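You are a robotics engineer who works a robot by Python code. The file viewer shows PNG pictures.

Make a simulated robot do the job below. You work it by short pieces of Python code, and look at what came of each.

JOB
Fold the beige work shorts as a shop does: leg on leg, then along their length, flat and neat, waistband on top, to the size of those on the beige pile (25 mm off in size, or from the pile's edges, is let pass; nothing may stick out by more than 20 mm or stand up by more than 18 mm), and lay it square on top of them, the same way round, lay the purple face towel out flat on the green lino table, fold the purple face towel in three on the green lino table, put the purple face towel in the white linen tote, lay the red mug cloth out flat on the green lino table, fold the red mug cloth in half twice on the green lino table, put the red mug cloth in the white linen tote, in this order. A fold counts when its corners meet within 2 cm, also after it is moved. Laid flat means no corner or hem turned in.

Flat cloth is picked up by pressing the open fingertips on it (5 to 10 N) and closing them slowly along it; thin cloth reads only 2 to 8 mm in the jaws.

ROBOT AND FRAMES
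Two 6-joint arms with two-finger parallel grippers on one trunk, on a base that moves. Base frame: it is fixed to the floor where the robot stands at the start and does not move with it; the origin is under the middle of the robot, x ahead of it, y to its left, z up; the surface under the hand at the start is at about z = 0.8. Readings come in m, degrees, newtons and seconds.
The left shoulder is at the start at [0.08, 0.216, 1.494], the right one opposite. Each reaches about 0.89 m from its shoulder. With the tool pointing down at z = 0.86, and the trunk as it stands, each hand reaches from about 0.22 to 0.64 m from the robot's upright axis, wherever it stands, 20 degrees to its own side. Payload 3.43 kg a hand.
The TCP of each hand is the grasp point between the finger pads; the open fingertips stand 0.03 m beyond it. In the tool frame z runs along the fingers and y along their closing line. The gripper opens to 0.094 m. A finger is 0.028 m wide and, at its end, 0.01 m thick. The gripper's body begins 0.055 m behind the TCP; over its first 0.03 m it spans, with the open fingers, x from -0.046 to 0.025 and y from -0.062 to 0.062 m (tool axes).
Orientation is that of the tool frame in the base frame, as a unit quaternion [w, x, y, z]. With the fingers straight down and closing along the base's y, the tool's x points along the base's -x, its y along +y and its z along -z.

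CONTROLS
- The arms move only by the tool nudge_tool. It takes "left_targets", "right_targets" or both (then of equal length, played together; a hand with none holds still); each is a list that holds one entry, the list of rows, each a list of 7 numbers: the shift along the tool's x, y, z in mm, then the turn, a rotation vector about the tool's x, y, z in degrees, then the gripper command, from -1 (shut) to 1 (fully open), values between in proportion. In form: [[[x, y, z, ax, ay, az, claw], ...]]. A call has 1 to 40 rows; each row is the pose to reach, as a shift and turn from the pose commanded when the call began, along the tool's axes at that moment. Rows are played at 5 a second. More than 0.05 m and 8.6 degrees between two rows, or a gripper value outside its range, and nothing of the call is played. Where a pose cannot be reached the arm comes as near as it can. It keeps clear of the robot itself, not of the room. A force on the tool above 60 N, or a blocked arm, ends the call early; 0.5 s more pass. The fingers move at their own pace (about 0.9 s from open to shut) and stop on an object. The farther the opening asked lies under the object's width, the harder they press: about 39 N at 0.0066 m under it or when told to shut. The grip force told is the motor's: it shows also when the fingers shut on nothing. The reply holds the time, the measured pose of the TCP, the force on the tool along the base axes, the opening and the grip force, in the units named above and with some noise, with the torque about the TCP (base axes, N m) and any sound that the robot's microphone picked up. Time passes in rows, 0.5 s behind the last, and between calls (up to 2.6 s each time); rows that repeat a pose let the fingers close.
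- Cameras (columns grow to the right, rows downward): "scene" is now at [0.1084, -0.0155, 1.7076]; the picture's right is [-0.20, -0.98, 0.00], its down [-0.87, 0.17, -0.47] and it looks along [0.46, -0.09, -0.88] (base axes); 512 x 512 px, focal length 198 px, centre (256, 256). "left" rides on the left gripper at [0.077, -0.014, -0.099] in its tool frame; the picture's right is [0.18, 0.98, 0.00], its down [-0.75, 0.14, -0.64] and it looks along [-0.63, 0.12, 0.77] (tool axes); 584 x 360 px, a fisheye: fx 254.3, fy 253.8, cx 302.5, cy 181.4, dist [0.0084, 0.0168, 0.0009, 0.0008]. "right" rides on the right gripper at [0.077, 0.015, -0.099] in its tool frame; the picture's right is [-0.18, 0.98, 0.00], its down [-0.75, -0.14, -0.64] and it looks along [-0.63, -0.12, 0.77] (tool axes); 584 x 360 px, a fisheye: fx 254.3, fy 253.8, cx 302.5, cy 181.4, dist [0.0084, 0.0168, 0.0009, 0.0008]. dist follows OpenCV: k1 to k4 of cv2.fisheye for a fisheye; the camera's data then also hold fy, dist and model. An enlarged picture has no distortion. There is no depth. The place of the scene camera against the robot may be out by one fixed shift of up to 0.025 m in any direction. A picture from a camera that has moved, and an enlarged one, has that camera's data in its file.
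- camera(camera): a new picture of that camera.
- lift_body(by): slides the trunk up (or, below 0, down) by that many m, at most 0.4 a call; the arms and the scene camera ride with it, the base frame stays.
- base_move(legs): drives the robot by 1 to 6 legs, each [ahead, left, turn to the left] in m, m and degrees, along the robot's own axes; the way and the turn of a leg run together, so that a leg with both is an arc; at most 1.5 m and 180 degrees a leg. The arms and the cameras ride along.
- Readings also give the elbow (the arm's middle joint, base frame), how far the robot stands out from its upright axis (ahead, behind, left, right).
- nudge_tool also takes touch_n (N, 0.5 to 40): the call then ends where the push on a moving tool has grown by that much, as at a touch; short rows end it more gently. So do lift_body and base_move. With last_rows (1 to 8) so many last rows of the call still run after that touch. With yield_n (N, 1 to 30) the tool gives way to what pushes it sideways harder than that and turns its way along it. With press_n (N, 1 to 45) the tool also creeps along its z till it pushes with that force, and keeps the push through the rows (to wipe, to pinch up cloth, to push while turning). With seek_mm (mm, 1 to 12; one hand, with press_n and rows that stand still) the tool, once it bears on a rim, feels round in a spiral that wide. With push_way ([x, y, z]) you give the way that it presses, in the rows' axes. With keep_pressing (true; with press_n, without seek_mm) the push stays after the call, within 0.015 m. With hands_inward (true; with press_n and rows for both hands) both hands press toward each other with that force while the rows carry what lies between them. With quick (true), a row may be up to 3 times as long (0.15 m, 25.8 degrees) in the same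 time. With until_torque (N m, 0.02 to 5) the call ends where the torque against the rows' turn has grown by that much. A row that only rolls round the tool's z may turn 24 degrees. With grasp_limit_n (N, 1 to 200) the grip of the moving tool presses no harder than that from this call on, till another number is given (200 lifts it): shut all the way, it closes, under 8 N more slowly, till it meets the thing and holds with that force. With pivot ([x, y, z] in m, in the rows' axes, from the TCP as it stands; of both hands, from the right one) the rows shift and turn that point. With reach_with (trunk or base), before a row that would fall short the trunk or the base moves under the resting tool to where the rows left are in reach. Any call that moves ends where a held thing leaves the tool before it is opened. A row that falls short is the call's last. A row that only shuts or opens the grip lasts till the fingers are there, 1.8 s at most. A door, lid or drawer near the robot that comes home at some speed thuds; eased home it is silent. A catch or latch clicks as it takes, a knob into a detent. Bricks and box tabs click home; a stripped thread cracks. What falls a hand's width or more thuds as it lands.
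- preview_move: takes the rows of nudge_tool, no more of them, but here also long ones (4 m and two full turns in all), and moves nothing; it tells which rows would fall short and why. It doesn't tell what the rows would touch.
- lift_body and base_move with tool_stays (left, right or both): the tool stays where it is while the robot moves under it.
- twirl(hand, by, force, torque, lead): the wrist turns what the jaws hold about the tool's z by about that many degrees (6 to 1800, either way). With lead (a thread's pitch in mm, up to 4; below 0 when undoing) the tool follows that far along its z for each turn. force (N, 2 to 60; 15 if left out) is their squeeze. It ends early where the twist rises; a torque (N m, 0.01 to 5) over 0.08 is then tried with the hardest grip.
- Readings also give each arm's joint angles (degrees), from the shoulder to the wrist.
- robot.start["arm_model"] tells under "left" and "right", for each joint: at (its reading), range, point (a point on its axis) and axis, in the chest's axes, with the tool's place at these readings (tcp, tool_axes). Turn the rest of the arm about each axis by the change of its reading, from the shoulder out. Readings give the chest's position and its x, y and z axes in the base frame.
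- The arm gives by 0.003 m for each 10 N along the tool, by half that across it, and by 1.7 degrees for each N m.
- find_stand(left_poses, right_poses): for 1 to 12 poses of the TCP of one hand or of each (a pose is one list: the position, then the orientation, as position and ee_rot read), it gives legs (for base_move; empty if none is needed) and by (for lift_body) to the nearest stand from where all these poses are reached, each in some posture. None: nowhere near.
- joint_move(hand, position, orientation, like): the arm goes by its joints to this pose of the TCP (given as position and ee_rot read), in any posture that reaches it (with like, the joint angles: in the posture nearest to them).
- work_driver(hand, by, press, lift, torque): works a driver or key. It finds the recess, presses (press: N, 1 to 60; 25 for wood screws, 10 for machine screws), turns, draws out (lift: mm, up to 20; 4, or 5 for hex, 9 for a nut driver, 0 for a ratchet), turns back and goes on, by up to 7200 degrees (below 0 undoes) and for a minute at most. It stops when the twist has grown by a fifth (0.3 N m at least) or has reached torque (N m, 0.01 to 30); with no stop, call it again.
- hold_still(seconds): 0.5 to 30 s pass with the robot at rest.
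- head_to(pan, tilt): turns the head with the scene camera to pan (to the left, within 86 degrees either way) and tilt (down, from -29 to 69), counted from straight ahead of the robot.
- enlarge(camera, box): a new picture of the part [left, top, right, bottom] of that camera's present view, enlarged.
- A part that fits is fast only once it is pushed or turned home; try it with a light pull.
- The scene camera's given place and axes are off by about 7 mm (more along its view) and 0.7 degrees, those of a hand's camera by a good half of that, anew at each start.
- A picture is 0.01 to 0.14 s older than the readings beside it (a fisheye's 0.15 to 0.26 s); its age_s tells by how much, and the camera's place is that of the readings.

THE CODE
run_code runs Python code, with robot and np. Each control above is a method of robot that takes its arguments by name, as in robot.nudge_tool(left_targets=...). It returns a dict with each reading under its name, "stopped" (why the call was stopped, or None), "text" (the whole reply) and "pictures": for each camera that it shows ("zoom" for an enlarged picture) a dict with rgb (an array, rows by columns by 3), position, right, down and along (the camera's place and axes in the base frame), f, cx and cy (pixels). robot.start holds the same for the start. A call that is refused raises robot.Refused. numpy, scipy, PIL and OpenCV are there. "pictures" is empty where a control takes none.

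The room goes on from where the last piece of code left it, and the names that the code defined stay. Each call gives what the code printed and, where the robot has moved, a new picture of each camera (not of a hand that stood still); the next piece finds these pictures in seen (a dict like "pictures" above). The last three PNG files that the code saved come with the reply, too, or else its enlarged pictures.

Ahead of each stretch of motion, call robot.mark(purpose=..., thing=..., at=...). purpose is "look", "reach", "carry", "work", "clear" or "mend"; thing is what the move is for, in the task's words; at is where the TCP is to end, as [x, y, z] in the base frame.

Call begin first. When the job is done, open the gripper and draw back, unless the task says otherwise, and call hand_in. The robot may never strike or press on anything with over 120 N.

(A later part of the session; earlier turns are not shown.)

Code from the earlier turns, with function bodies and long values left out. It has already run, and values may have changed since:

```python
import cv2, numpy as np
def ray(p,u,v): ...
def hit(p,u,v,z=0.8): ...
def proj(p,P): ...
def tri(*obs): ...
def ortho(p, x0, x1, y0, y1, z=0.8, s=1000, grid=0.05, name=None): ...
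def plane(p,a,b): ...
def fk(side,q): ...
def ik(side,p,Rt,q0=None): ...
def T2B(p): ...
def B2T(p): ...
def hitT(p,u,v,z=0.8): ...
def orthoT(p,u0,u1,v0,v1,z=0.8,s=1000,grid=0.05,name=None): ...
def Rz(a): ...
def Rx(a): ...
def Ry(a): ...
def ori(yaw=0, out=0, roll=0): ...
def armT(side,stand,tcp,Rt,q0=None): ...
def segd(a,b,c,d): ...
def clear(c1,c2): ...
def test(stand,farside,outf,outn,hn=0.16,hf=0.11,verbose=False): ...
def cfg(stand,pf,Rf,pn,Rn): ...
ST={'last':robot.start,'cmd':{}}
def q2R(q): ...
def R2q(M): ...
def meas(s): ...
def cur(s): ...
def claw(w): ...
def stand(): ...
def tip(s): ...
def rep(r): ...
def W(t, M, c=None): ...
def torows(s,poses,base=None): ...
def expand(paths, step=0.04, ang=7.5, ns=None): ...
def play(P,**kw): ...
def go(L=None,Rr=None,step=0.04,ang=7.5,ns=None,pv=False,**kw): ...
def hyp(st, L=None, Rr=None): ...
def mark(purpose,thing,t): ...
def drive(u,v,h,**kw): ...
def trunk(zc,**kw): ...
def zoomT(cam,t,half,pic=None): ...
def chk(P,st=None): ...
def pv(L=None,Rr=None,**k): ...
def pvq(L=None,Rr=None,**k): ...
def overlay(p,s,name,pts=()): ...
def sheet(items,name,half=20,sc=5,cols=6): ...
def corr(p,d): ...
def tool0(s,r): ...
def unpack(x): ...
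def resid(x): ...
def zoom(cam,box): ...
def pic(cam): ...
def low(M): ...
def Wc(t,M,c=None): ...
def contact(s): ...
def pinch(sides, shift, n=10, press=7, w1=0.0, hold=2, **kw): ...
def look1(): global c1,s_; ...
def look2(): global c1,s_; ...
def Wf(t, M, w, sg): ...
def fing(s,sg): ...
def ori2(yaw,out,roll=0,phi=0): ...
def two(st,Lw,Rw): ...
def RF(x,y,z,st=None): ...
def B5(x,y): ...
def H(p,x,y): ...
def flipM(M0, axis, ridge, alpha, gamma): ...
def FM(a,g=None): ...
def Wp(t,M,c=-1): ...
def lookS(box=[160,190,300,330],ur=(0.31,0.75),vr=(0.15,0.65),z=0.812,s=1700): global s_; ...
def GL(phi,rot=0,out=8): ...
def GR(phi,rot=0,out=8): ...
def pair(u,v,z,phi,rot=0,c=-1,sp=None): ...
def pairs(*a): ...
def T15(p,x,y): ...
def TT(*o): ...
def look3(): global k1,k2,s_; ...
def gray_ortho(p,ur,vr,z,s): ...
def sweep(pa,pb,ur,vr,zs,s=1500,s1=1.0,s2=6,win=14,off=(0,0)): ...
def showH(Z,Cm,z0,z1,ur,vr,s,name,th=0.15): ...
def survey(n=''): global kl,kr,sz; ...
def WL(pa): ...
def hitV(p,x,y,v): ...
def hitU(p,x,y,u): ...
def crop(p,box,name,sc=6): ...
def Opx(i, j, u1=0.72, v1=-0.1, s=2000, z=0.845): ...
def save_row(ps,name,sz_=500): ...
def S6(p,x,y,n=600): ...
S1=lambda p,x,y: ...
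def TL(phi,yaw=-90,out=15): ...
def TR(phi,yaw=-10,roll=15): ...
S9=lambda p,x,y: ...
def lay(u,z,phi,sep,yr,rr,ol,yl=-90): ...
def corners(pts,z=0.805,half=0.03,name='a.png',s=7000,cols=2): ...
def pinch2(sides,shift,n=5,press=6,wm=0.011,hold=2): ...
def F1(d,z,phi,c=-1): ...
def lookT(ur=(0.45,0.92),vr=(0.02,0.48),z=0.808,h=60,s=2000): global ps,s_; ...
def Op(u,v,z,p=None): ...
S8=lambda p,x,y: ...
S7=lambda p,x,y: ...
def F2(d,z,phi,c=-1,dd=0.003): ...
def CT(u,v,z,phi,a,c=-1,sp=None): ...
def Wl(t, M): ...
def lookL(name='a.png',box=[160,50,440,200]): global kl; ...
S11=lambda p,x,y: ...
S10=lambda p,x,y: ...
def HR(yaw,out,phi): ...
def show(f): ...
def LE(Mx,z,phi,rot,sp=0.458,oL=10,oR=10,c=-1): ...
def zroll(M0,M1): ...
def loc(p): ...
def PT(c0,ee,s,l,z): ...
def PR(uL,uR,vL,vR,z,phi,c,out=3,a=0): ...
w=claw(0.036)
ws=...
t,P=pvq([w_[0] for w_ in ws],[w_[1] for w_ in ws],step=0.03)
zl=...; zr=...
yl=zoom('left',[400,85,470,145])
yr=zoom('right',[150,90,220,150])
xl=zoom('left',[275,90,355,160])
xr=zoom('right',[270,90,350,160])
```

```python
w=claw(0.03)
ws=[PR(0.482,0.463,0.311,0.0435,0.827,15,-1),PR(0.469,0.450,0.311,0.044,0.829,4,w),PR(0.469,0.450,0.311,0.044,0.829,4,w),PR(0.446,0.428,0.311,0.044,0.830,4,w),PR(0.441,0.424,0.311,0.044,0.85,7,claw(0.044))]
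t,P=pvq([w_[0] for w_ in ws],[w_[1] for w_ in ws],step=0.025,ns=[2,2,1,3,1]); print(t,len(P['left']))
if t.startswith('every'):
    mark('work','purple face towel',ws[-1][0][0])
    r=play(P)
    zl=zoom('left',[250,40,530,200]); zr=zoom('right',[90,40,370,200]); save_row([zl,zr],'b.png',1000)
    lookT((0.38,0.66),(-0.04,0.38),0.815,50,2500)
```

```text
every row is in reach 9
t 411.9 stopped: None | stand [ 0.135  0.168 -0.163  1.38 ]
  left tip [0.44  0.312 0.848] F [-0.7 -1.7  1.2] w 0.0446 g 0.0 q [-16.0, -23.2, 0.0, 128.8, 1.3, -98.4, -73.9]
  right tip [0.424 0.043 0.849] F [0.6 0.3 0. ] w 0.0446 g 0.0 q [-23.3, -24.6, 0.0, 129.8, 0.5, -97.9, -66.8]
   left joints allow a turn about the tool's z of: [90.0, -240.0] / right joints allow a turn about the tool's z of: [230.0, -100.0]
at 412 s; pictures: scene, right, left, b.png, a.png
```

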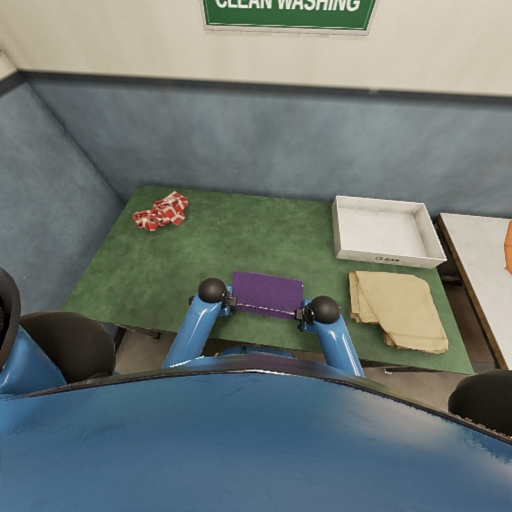

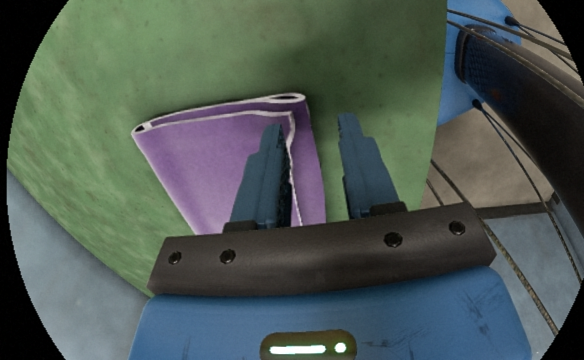

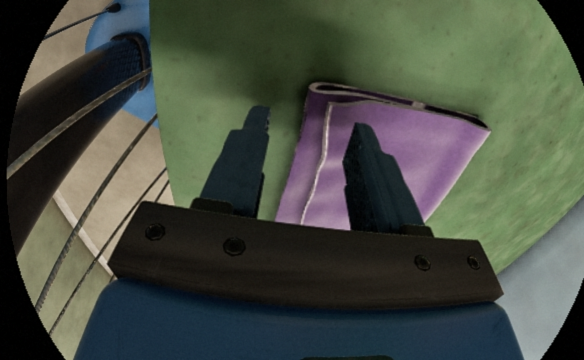

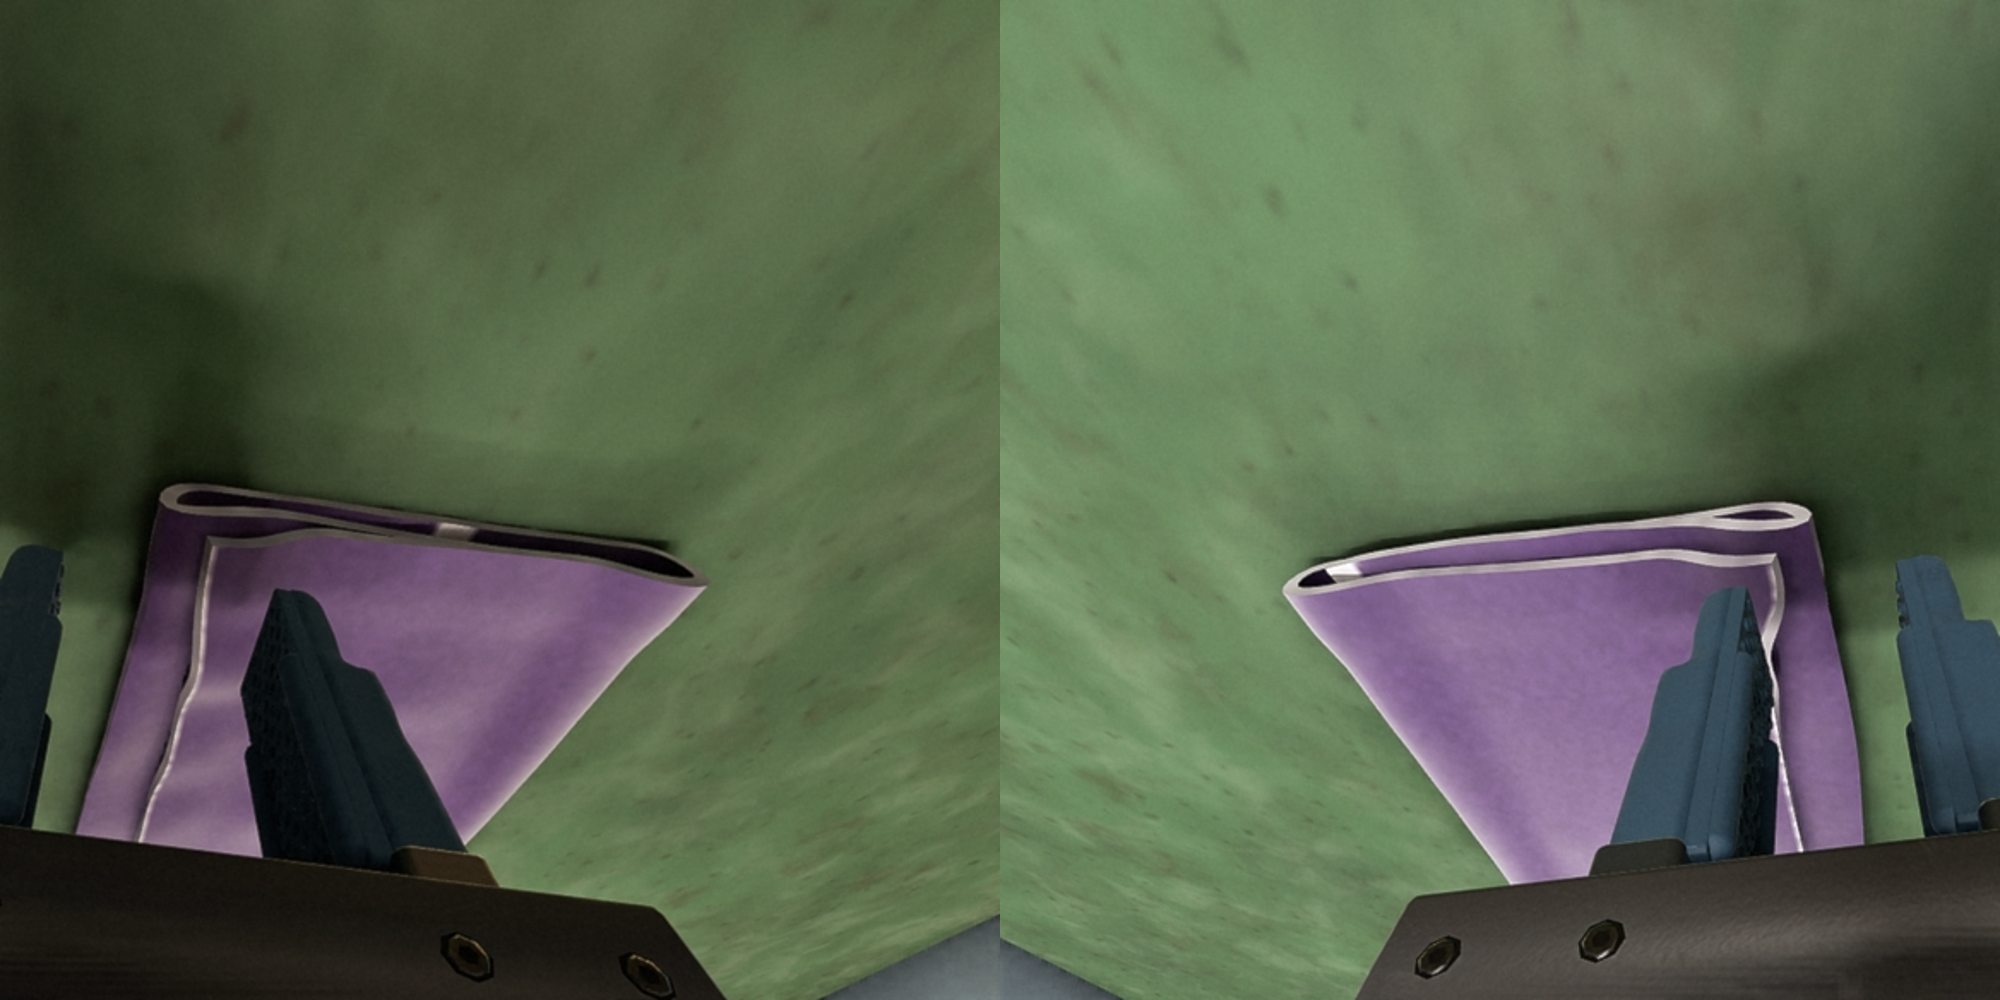

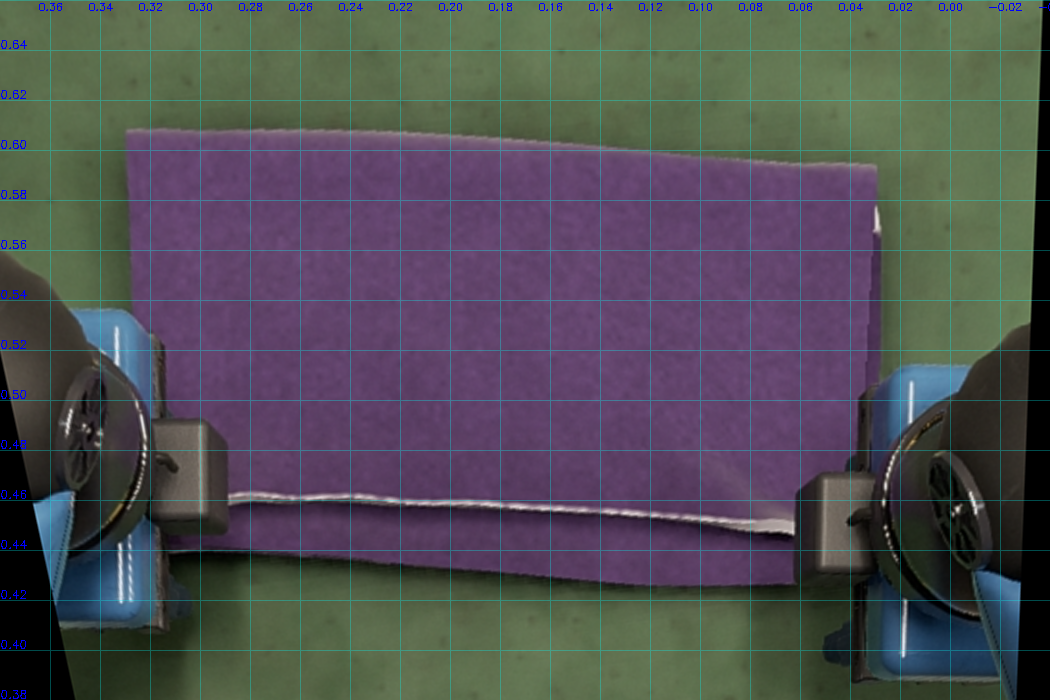

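```python
for z in (0.820,0.826,0.832,0.838): print(z,hitT(*S6(zl,210,545,1000),z),hitT(*S6(zr,775,556,1000),z))
for z in (0.81,0.815): print('nose',z,hitT(*S6(zl,160,495,1000),z),hitT(*S6(zr,812,514,1000),z))
print('top edge mid',hitT(*S6(zl,450,542,1000),0.816),hitT(*S6(zr,560,568,1000),0.816),hitT(*S6(zl,310,541,1000),0.816),hitT(*S6(zr,665,559,1000),0.816))
print('far nose',TT(S6(zl,708,582,1000),Op(0.609,0.3295,0.815)),TT(S6(zr,283,592,1000),Op(0.5935,0.0295,0.815)))
xl=zoom('left',[290,65,390,145]); xr=zoom('right',[230,75,330,155]); save_row([xl,xr],'b.png',900)
za=zoom('scene',[225,280,265,320]); zb=zoom('scene',[275,290,315,330]); save_row([za,zb],'a.png',800)
```

```text
0.82 [0.456 0.321 0.82 ] [0.44 0.04 0.82]
0.826 [0.454 0.324 0.826] [0.438 0.037 0.826]
0.832 [0.452 0.327 0.832] [0.437 0.034 0.832]
0.838 [0.45  0.33  0.838] [0.435 0.03  0.838]
nose 0.81 [0.442 0.328 0.81 ] [0.43  0.035 0.81 ]
nose 0.815 [0.441 0.33  0.815] [0.429 0.032 0.815]
top edge mid [0.523 0.329 0.816] [0.504 0.038 0.816] [0.484 0.324 0.816] [0.472 0.039 0.816]
far nose (array([0.607, 0.329, 0.819]), [[-0.9, 0.3], [-0.3, -0.3]]) (array([0.59 , 0.031, 0.823]), [[-0.6, -0.2], [-0.3, 0.2]])
at 412 s; pictures: b.png, a.png
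```

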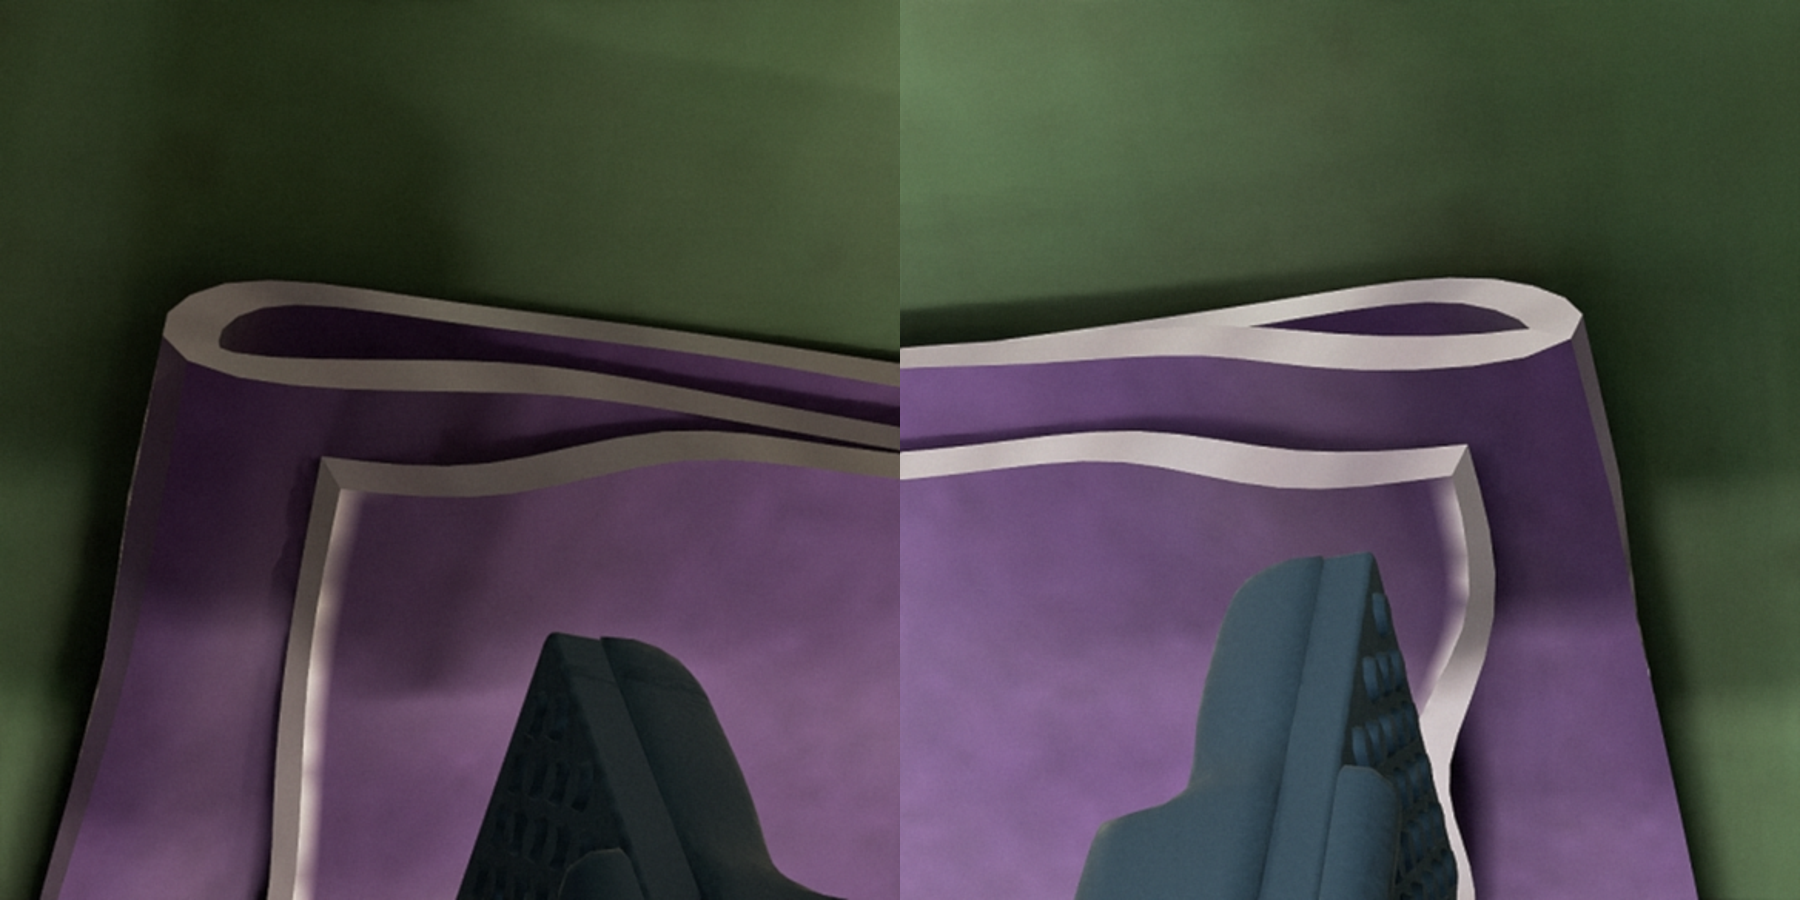

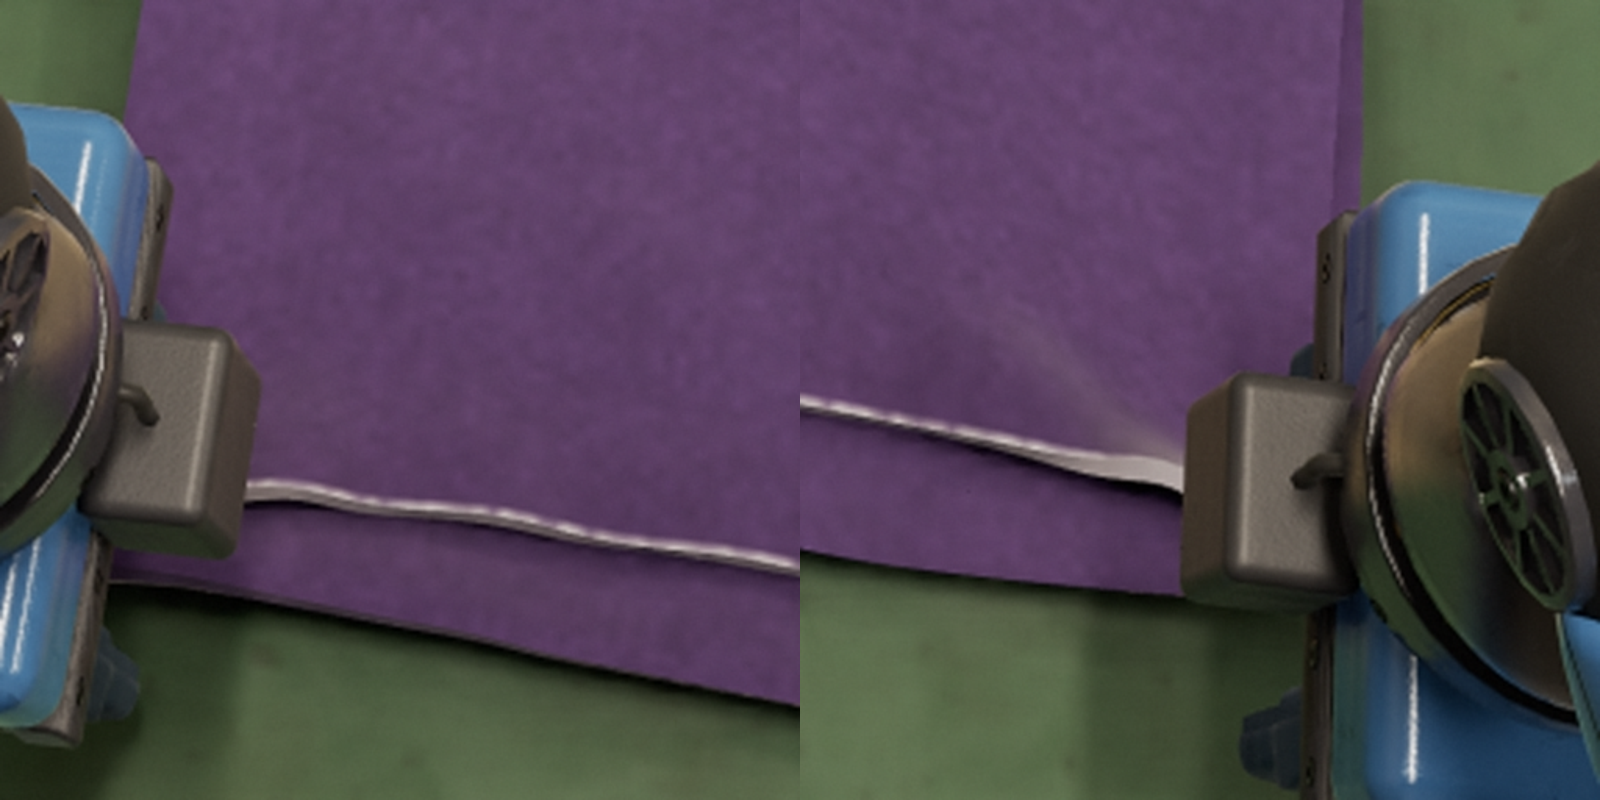

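```python
w=claw(0.044)
ws=[PR(0.459,0.447,0.310,0.050,0.833,11,w),PR(0.459,0.447,0.310,0.050,0.802,11,w)]
t,P=pvq([w_[0] for w_ in ws],[w_[1] for w_ in ws],ns=[2,6]); print(t)
mark('reach','purple face towel',ws[-1][0][0])
r=play(P,touch_n=6)
print([fing(s,k) for s in ('left','right') for k in (1,-1)])
zl=zoom('left',[230,40,510,200]); zr=zoom('right',[110,40,390,200]); save_row([zl,zr],'b.png',1000)
```

```text
every row is in reach
t 414.9 stopped: stopped in row 8 (left hand): the force on the tool changed by as much as was asked; the commanded pose now lies on the row's line, as far along as the tool got | stand [ 0.134  0.167 -0.163  1.38 ]
  left tip [0.457 0.31  0.807] F [-0.1 -1.3  2.4] w 0.0446 g 0.4 q [-16.6, -23.7, 0.0, 121.1, -0.2, -86.3, -73.7]
  right tip [0.445 0.05  0.807] F [ 1.6 -0.4  1.8] w 0.0446 g 0.2 q [-24.6, -23.9, 0.0, 121.3, -1.7, -86.4, -65.7]
   left joints allow a turn about the tool's z of: [90.0, -240.0] / right joints allow a turn about the tool's z of: [230.0, -100.0] / stopped in row 8 (left hand): the force on the tool changed by as much as was asked; the commanded pose now lies on the row's line, as far along as the tool got
[array([0.479, 0.324, 0.811]), array([0.436, 0.325, 0.802]), array([0.423, 0.036, 0.802]), array([0.467, 0.036, 0.81 ])]
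at 415 s; pictures: scene, right, left, b.png
```

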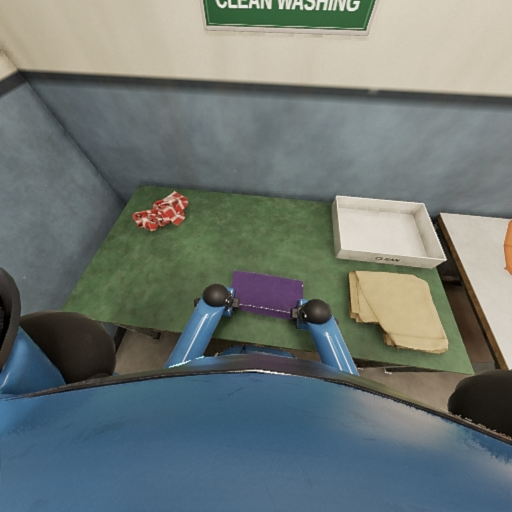

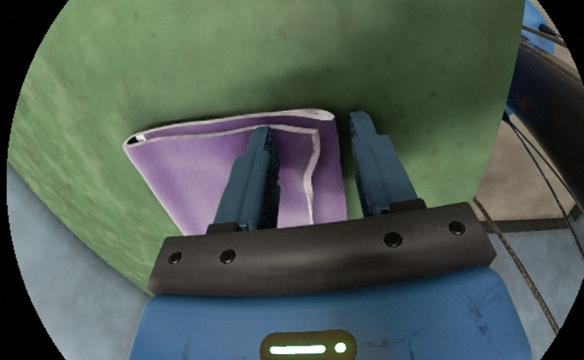

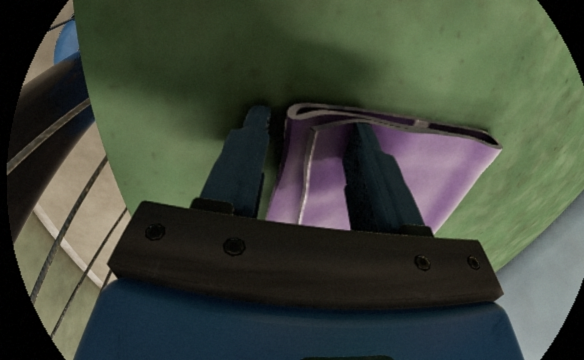

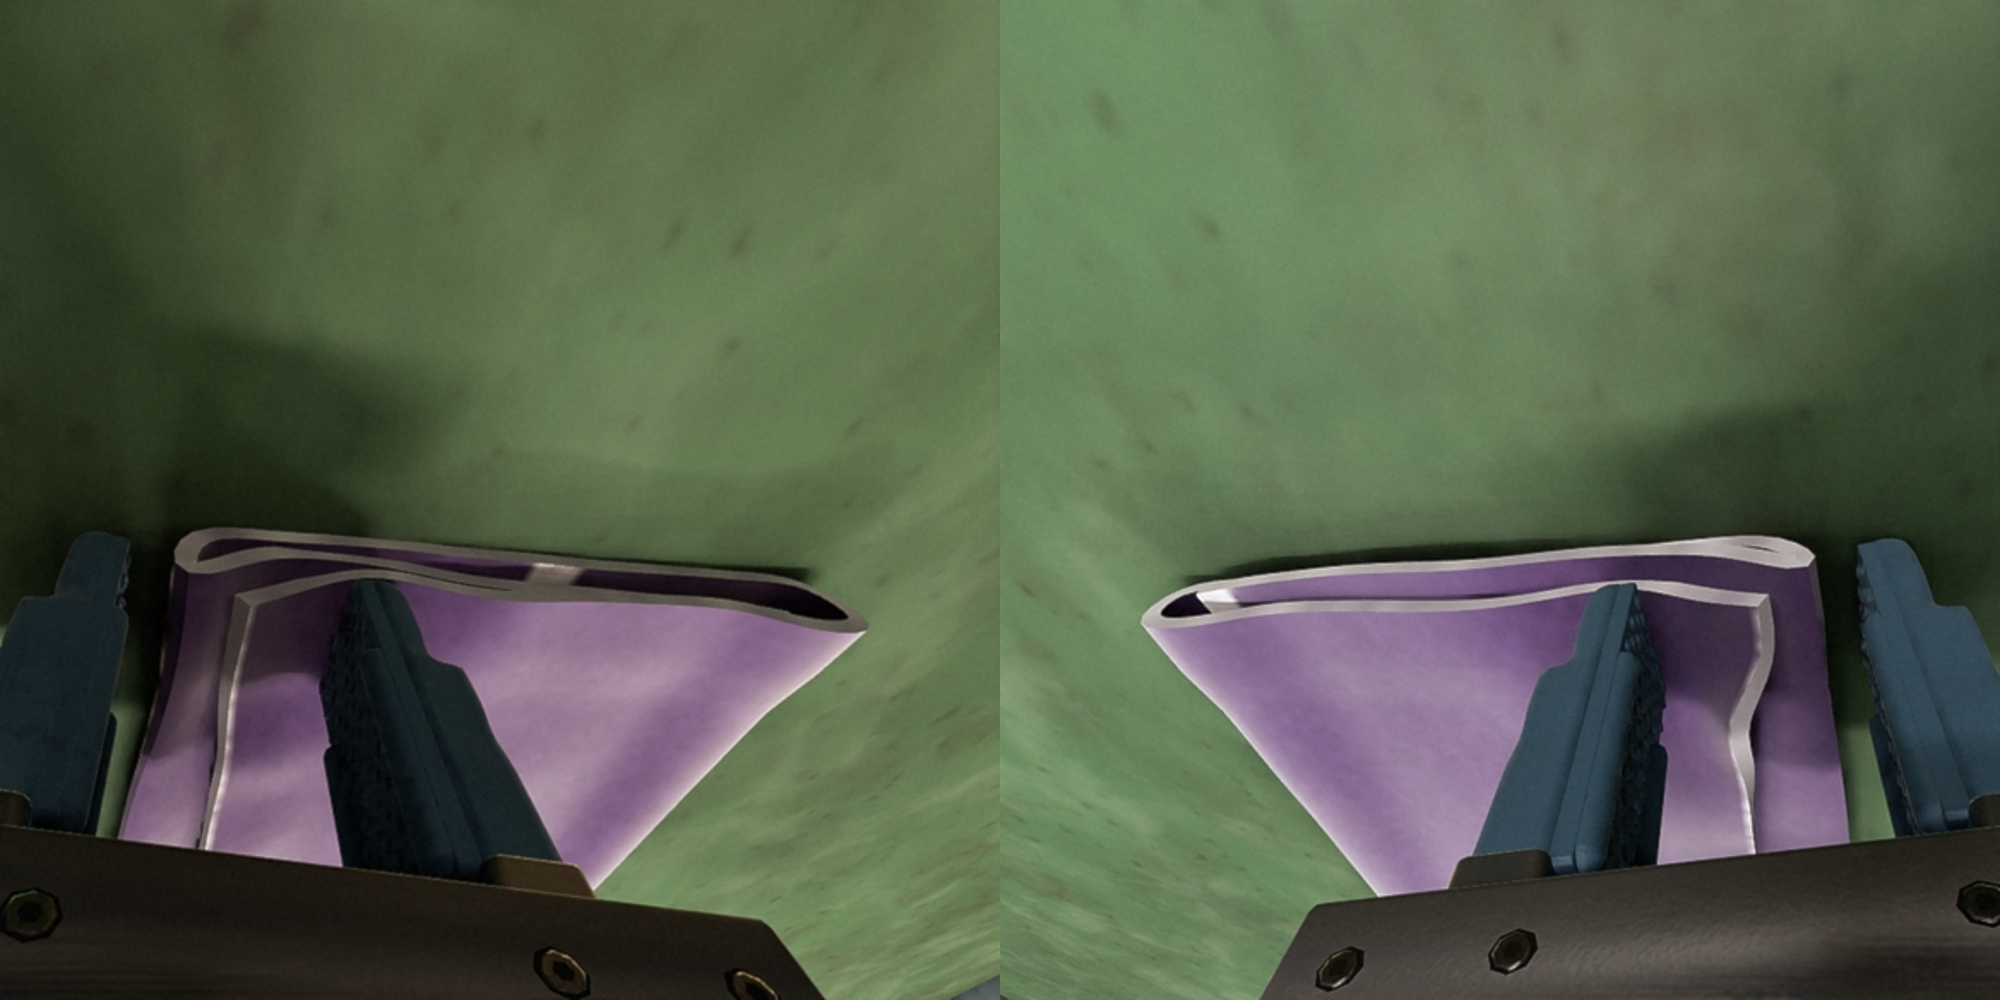

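```python
def pinch3(seq,press=6,hold=2,a=0,**kw):
    P={}
    for s,G in (('left',GL),('right',GR)):
        p,M=cur(s); t0=p+0.03*M[:,2]; w0,ph0=seq[0]
        dirn=lambda ph: Rz(a)@np.array([np.cos(np.radians(ph)),0,np.sin(np.radians(ph))])
        Q=t0+w0/2*dirn(ph0); rows=[]
        for k,(w_,ph) in enumerate(seq[1:]):
            rows.append(W(Q-w_/2*dirn(ph),G(ph,a,3),-1 if k==len(seq)-2 else claw(w_)))
        rows+= [rows[-1]]*hold; P[s]=rows
    return play(P,press_n=press,**kw)
mark('work','purple face towel',cur('left')[0])
r=pinch3([(0.044,11),(0.038,12.5),(0.032,14),(0.026,16),(0.020,18),(0.015,19),(0.008,19)],grasp_limit_n=18)
zl=zoom('left',[230,40,510,200]); zr=zoom('right',[110,40,390,200]); save_row([zl,zr],'b.png',1000)
```

```text
t 417.1 stopped: None | stand [ 0.133  0.167 -0.163  1.38 ]
  left tip [0.476 0.311 0.809] F [-1.8  0.1  4.4] w 0.0109 g 7.7 q [-17.9, -25.9, 0.0, 121.2, -3.1, -76.3, -72.4]
  right tip [0.464 0.051 0.808] F [-0.4  0.7  4.2] w 0.0122 g 8.9 q [-26.3, -25.9, 0.0, 121.1, -5.6, -76.5, -63.9]
   left joints allow a turn about the tool's z of: [100.0, -240.0] / right joints allow a turn about the tool's z of: [230.0, -100.0]
at 417 s; pictures: scene, right, left, b.png
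```

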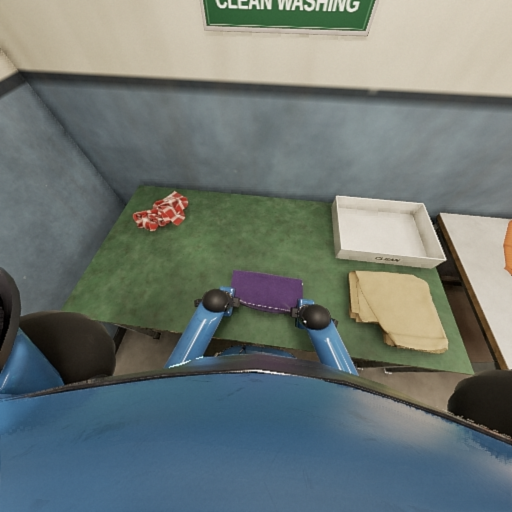

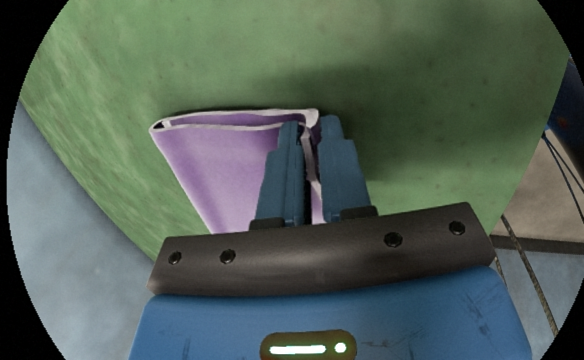

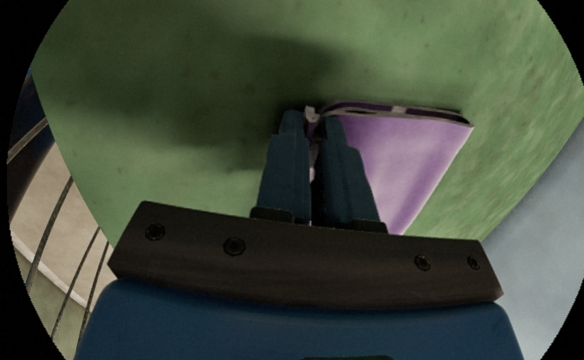

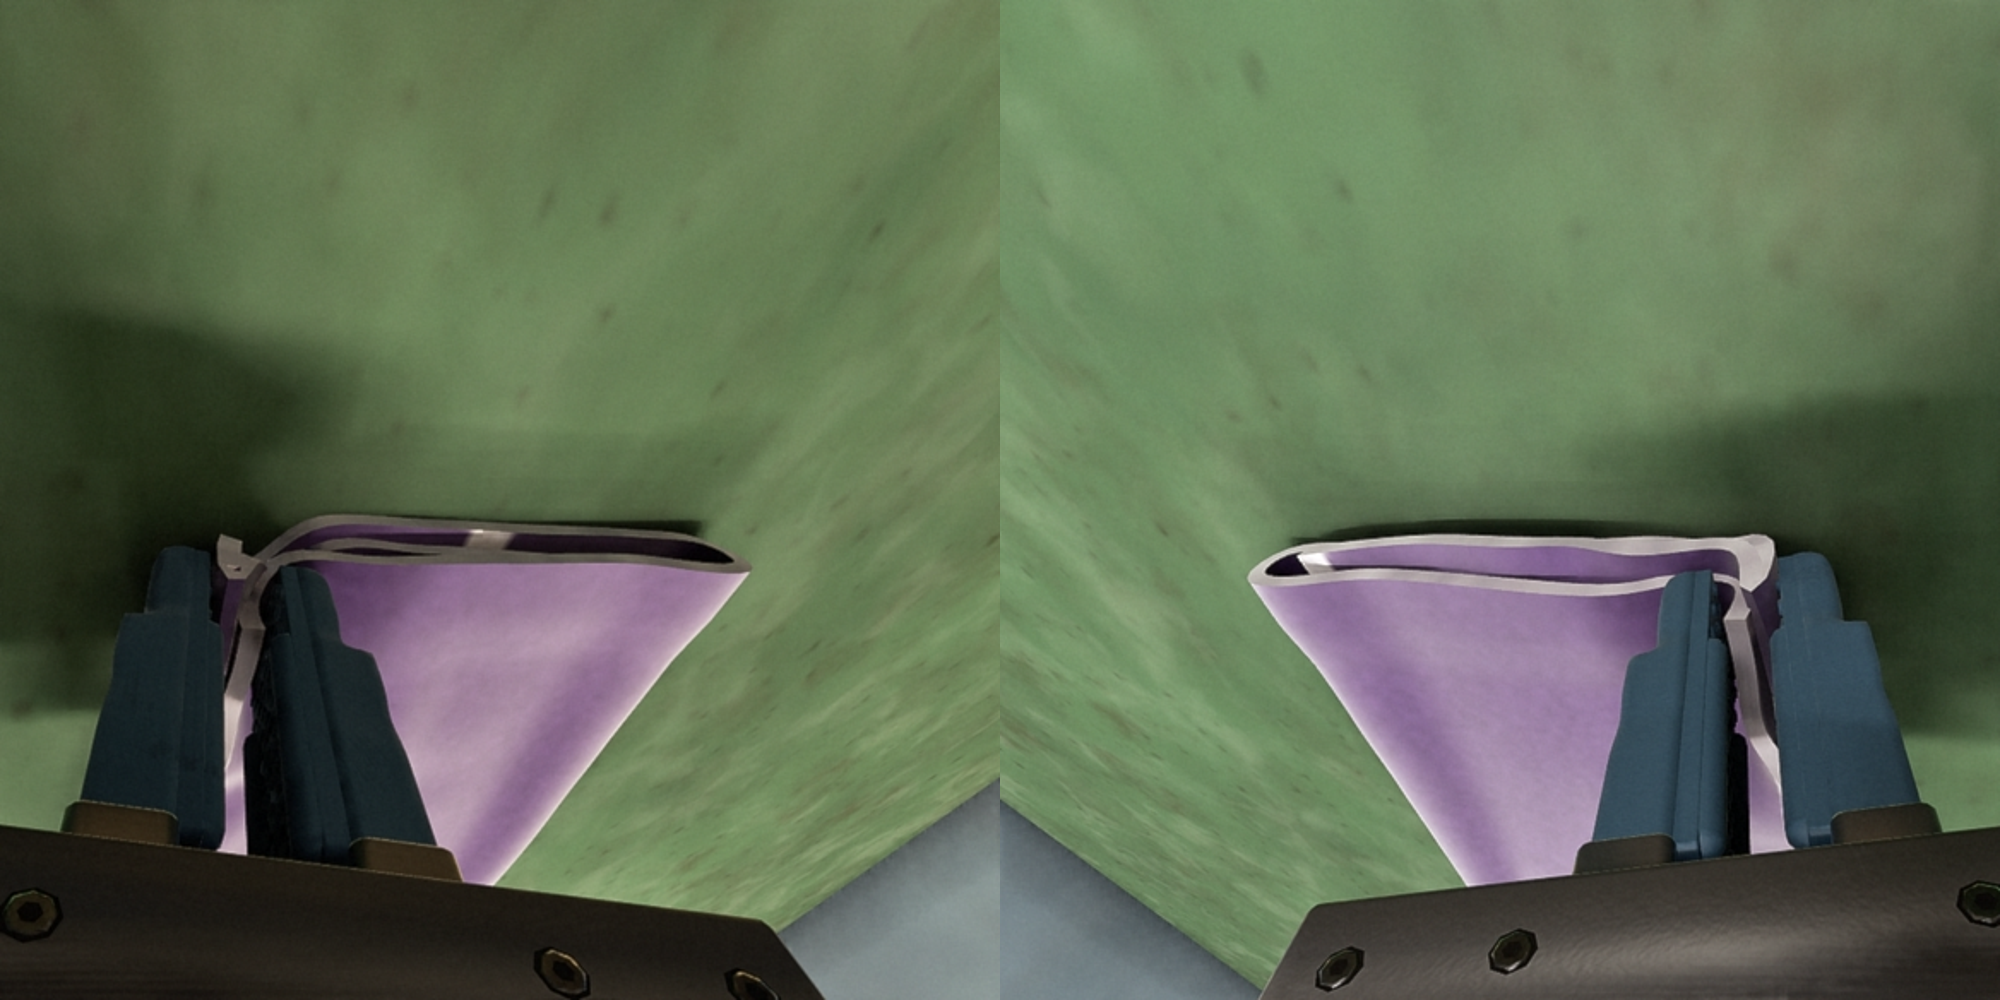

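```python
xl=zoom('left',[275,85,365,165]); xr=zoom('right',[255,85,345,165]); save_row([xl,xr],'b.png',1000)
lookT((0.38,0.66),(-0.04,0.38),0.815,50,2500)
print(ST['last']['left_gripper_width'],ST['last']['right_gripper_width'])
```

```text
0.0109 0.0122
at 418 s; pictures: b.png, a.png
```

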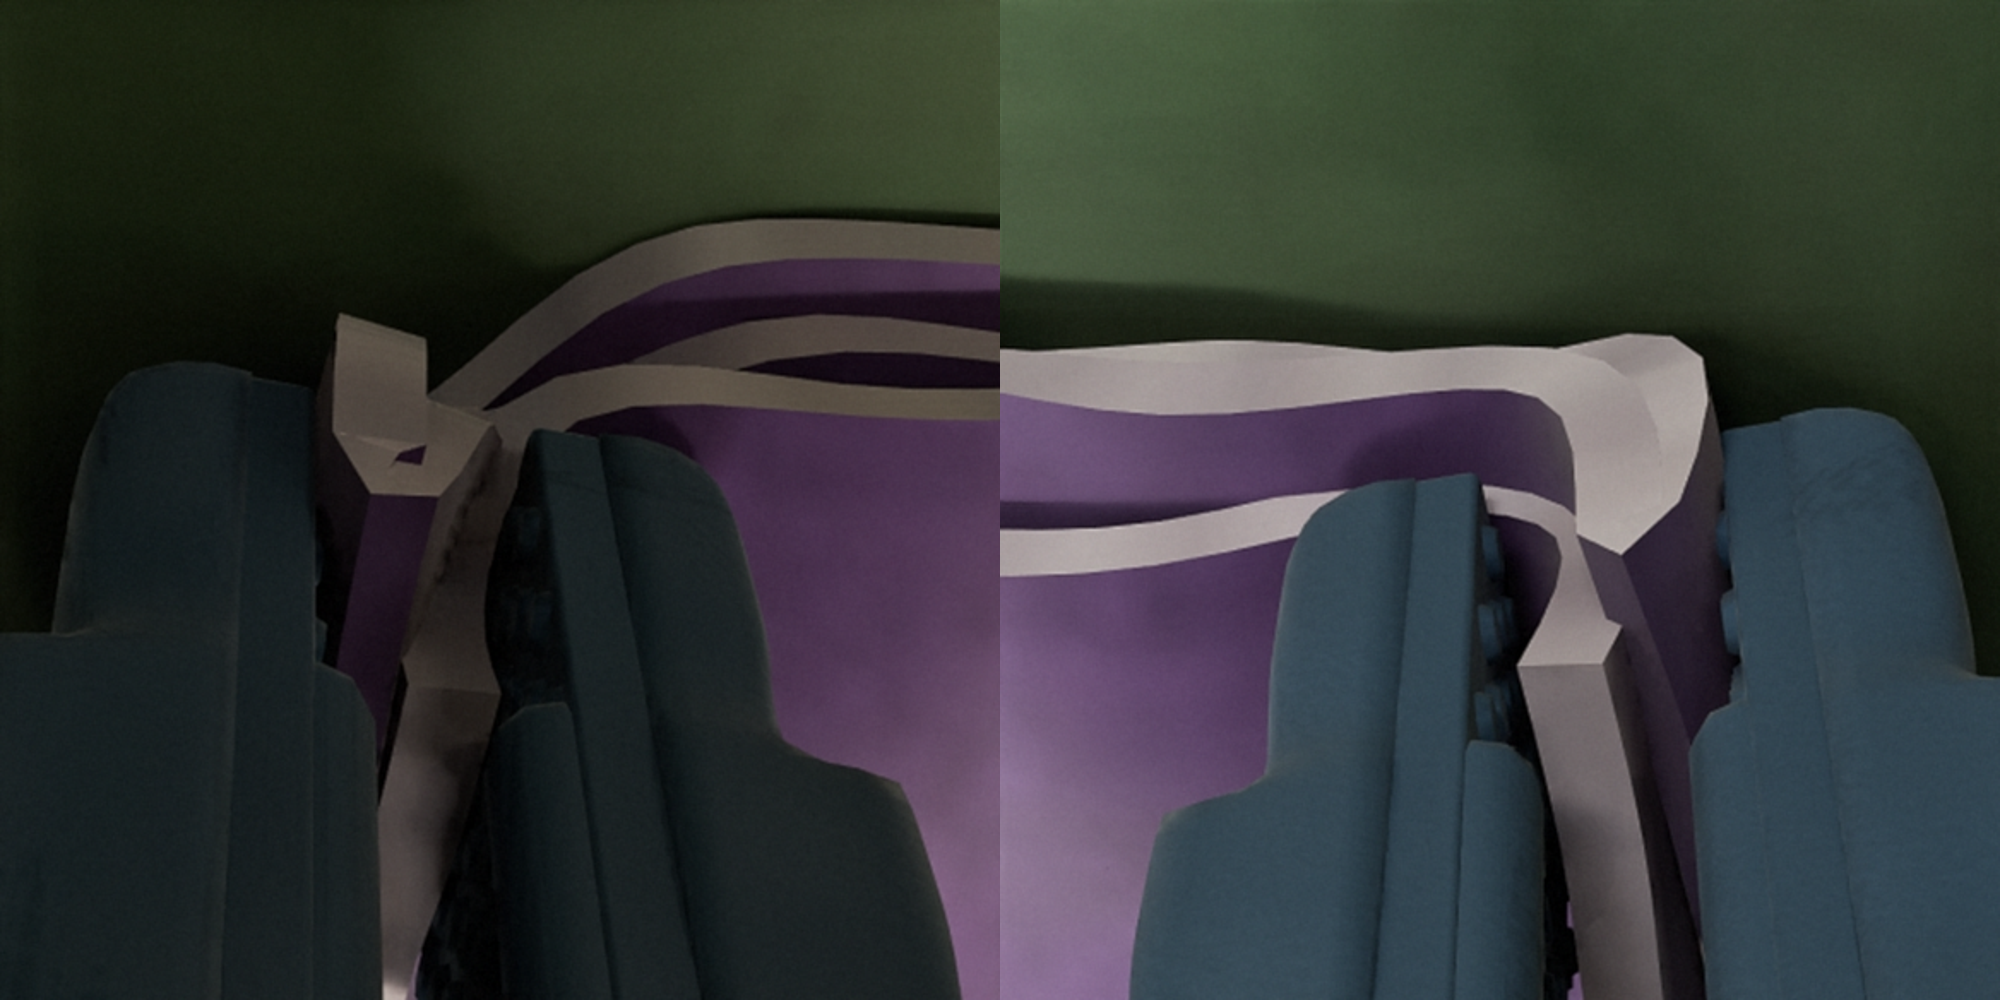

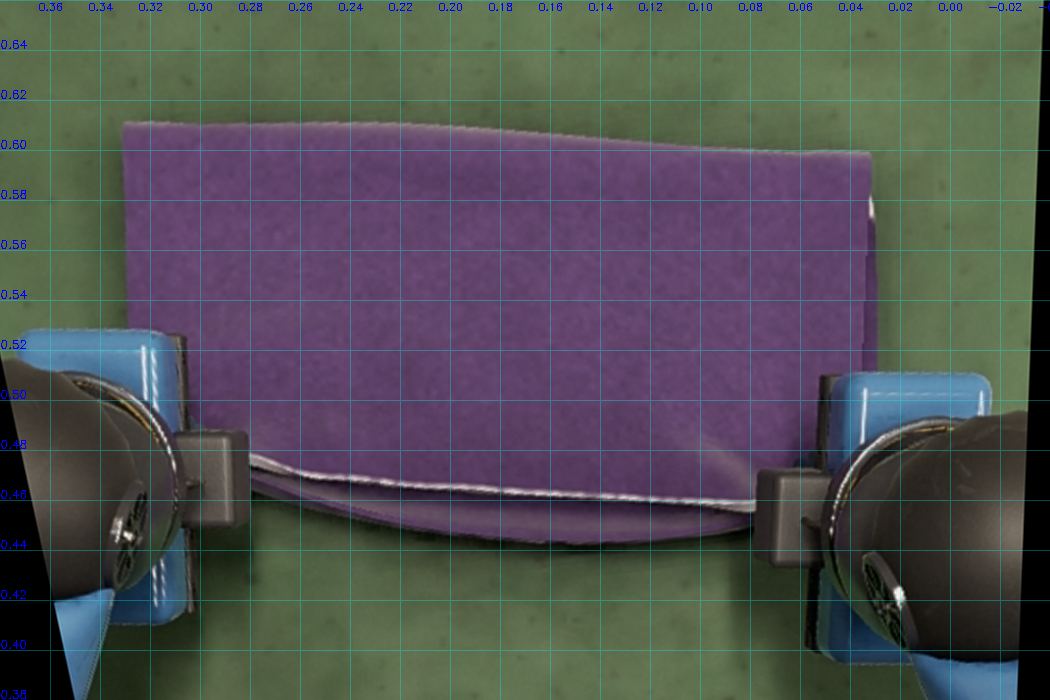

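```python
tl,tr=tip('left'),tip('right'); sp3=float(np.linalg.norm((tl-tr)[:2])); print(sp3,np.degrees(np.arctan2(tl[0]-tr[0],tl[1]-tr[1])))
sT=np.array([0.135,-0.169,-3.5,1.38])
def fromT(Wp,s_to,s_from):
    # pose wanted at stand s_to, expressed for the present stand s_from (same place on the robot)
    p,M,c=Wp; A=Rz(s_from[2]-s_to[2]); o=np.array([s_to[0],s_to[1],s_to[3]]); o2=np.array([s_from[0],s_from[1],s_from[3]])
    return (A@(p-o)+o2,A@M,c)
for u,z,phi,zc in [(0.95,1.09,44,1.38),(0.965,1.09,44,1.38),(0.965,0.975,44,1.265),(0.965,0.95,40,1.265),(0.91,0.885,30,1.265),(0.865,0.838,21,1.265),(0.85,0.824,17,1.265),(0.82,0.824,8,1.265)]:
    s2=sT.copy(); s2[3]=zc; print(u,z,phi,zc,end=' '); two(s2,*CT(u,-0.328,z,phi,0,-1,sp3))
```

```text
0.26031753701427346 2.5610087267923043
0.95 1.09 44 1.38 L [-19.  49.  64. -14. -71. -69.] 0.0 R [  4.  46.  69.   8. -72. -98.] 0.0 clear 0.167 elb 1.17
0.965 1.09 44 1.38 L [-18.  52.  58. -14. -68. -69.] 0.0 R [  4.  49.  64.   8. -69. -98.] 0.0 clear 0.167 elb 1.19
0.965 0.975 44 1.265 L [-18.  52.  58. -14. -68. -69.] 0.0 R [  4.  49.  64.   8. -69. -98.] 0.0 clear 0.167 elb 1.07
0.965 0.95 40 1.265 L [-18.  54.  52. -13. -67. -68.] 0.0 R [  4.  51.  57.   7. -69. -98.] 0.0 clear 0.167 elb 1.08
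0.91 0.885 30 1.265 L [-19.  48.  56.  -9. -75. -68.] 0.0 R [  4.  45.  62.   6. -77. -98.] 0.0 clear 0.167 elb 1.05
0.865 0.838 21 1.265 L [-19.  45.  56.  -6. -81. -68.] 0.0 R [  4.  41.  62.   5. -83. -98.] 0.0 clear 0.167 elb 1.03
0.85 0.824 17 1.265 L [-19.  45.  55.  -5. -83. -68.] 0.0 R [  4.  41.  61.   4. -86. -98.] 0.0 clear 0.167 elb 1.03
0.82 0.824 8 1.265 L [-19.  46.  54.  -1. -92. -68.] 0.0 R [  4.  43.  60.   3. -95. -97.] 0.0 clear 0.167 elb 1.04
at 418 s; pictures: none, as the robot has not moved
```

```python
s0=stand()
fin=[fromT(x,sT,s0) for x in CT(0.955,-0.328,1.09,41,0,-1,sp3)]
print([ (x[0]+0.03*x[1][:,2]) for x in fin])
ws=[CT(0.49,0.181,0.85,20,-2.3,-1,sp3),CT(0.535,0.18,0.915,22,-2,-1,sp3),CT(0.60,0.175,0.975,26,-1,-1,sp3),CT(0.72,0.14,1.03,32,1,-1,sp3),fin]
t,P=pvq([w_[0] for w_ in ws],[w_[1] for w_ in ws],step=0.032); print(t,len(P['left']))
if t.startswith('every'):
    mark('carry','purple face towel',fin[0][0])
    r=play(P)
    zl=zoom('left',[110,0,370,200]); zr=zoom('right',[240,0,500,200]); save_row([zl,zr],'b.png',1000)
```

```text
[array([0.954, 0.186, 1.09 ]), array([ 0.969, -0.073,  1.09 ])]
every row is in reach 22
t 422.6 stopped: None | stand [ 0.134  0.168 -0.163  1.38 ]
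  left tip [0.956 0.19  1.087] F [-1.2 -1.7  0.1] w 0.0073 g 17.3 q [-18.0, 52.4, 0.0, 58.3, -12.5, -72.1, -69.3]
  right tip [ 0.971 -0.072  1.087] F [ 1.3  0.6 -0.7] w 0.0066 g 28.9 q [3.6, 49.5, 0.0, 63.9, 6.7, -73.1, -97.5]
   left joints allow a turn about the tool's z of: [100.0, -240.0] / right joints allow a turn about the tool's z of: [270.0, -70.0]
at 423 s; pictures: scene, right, left, b.png
```

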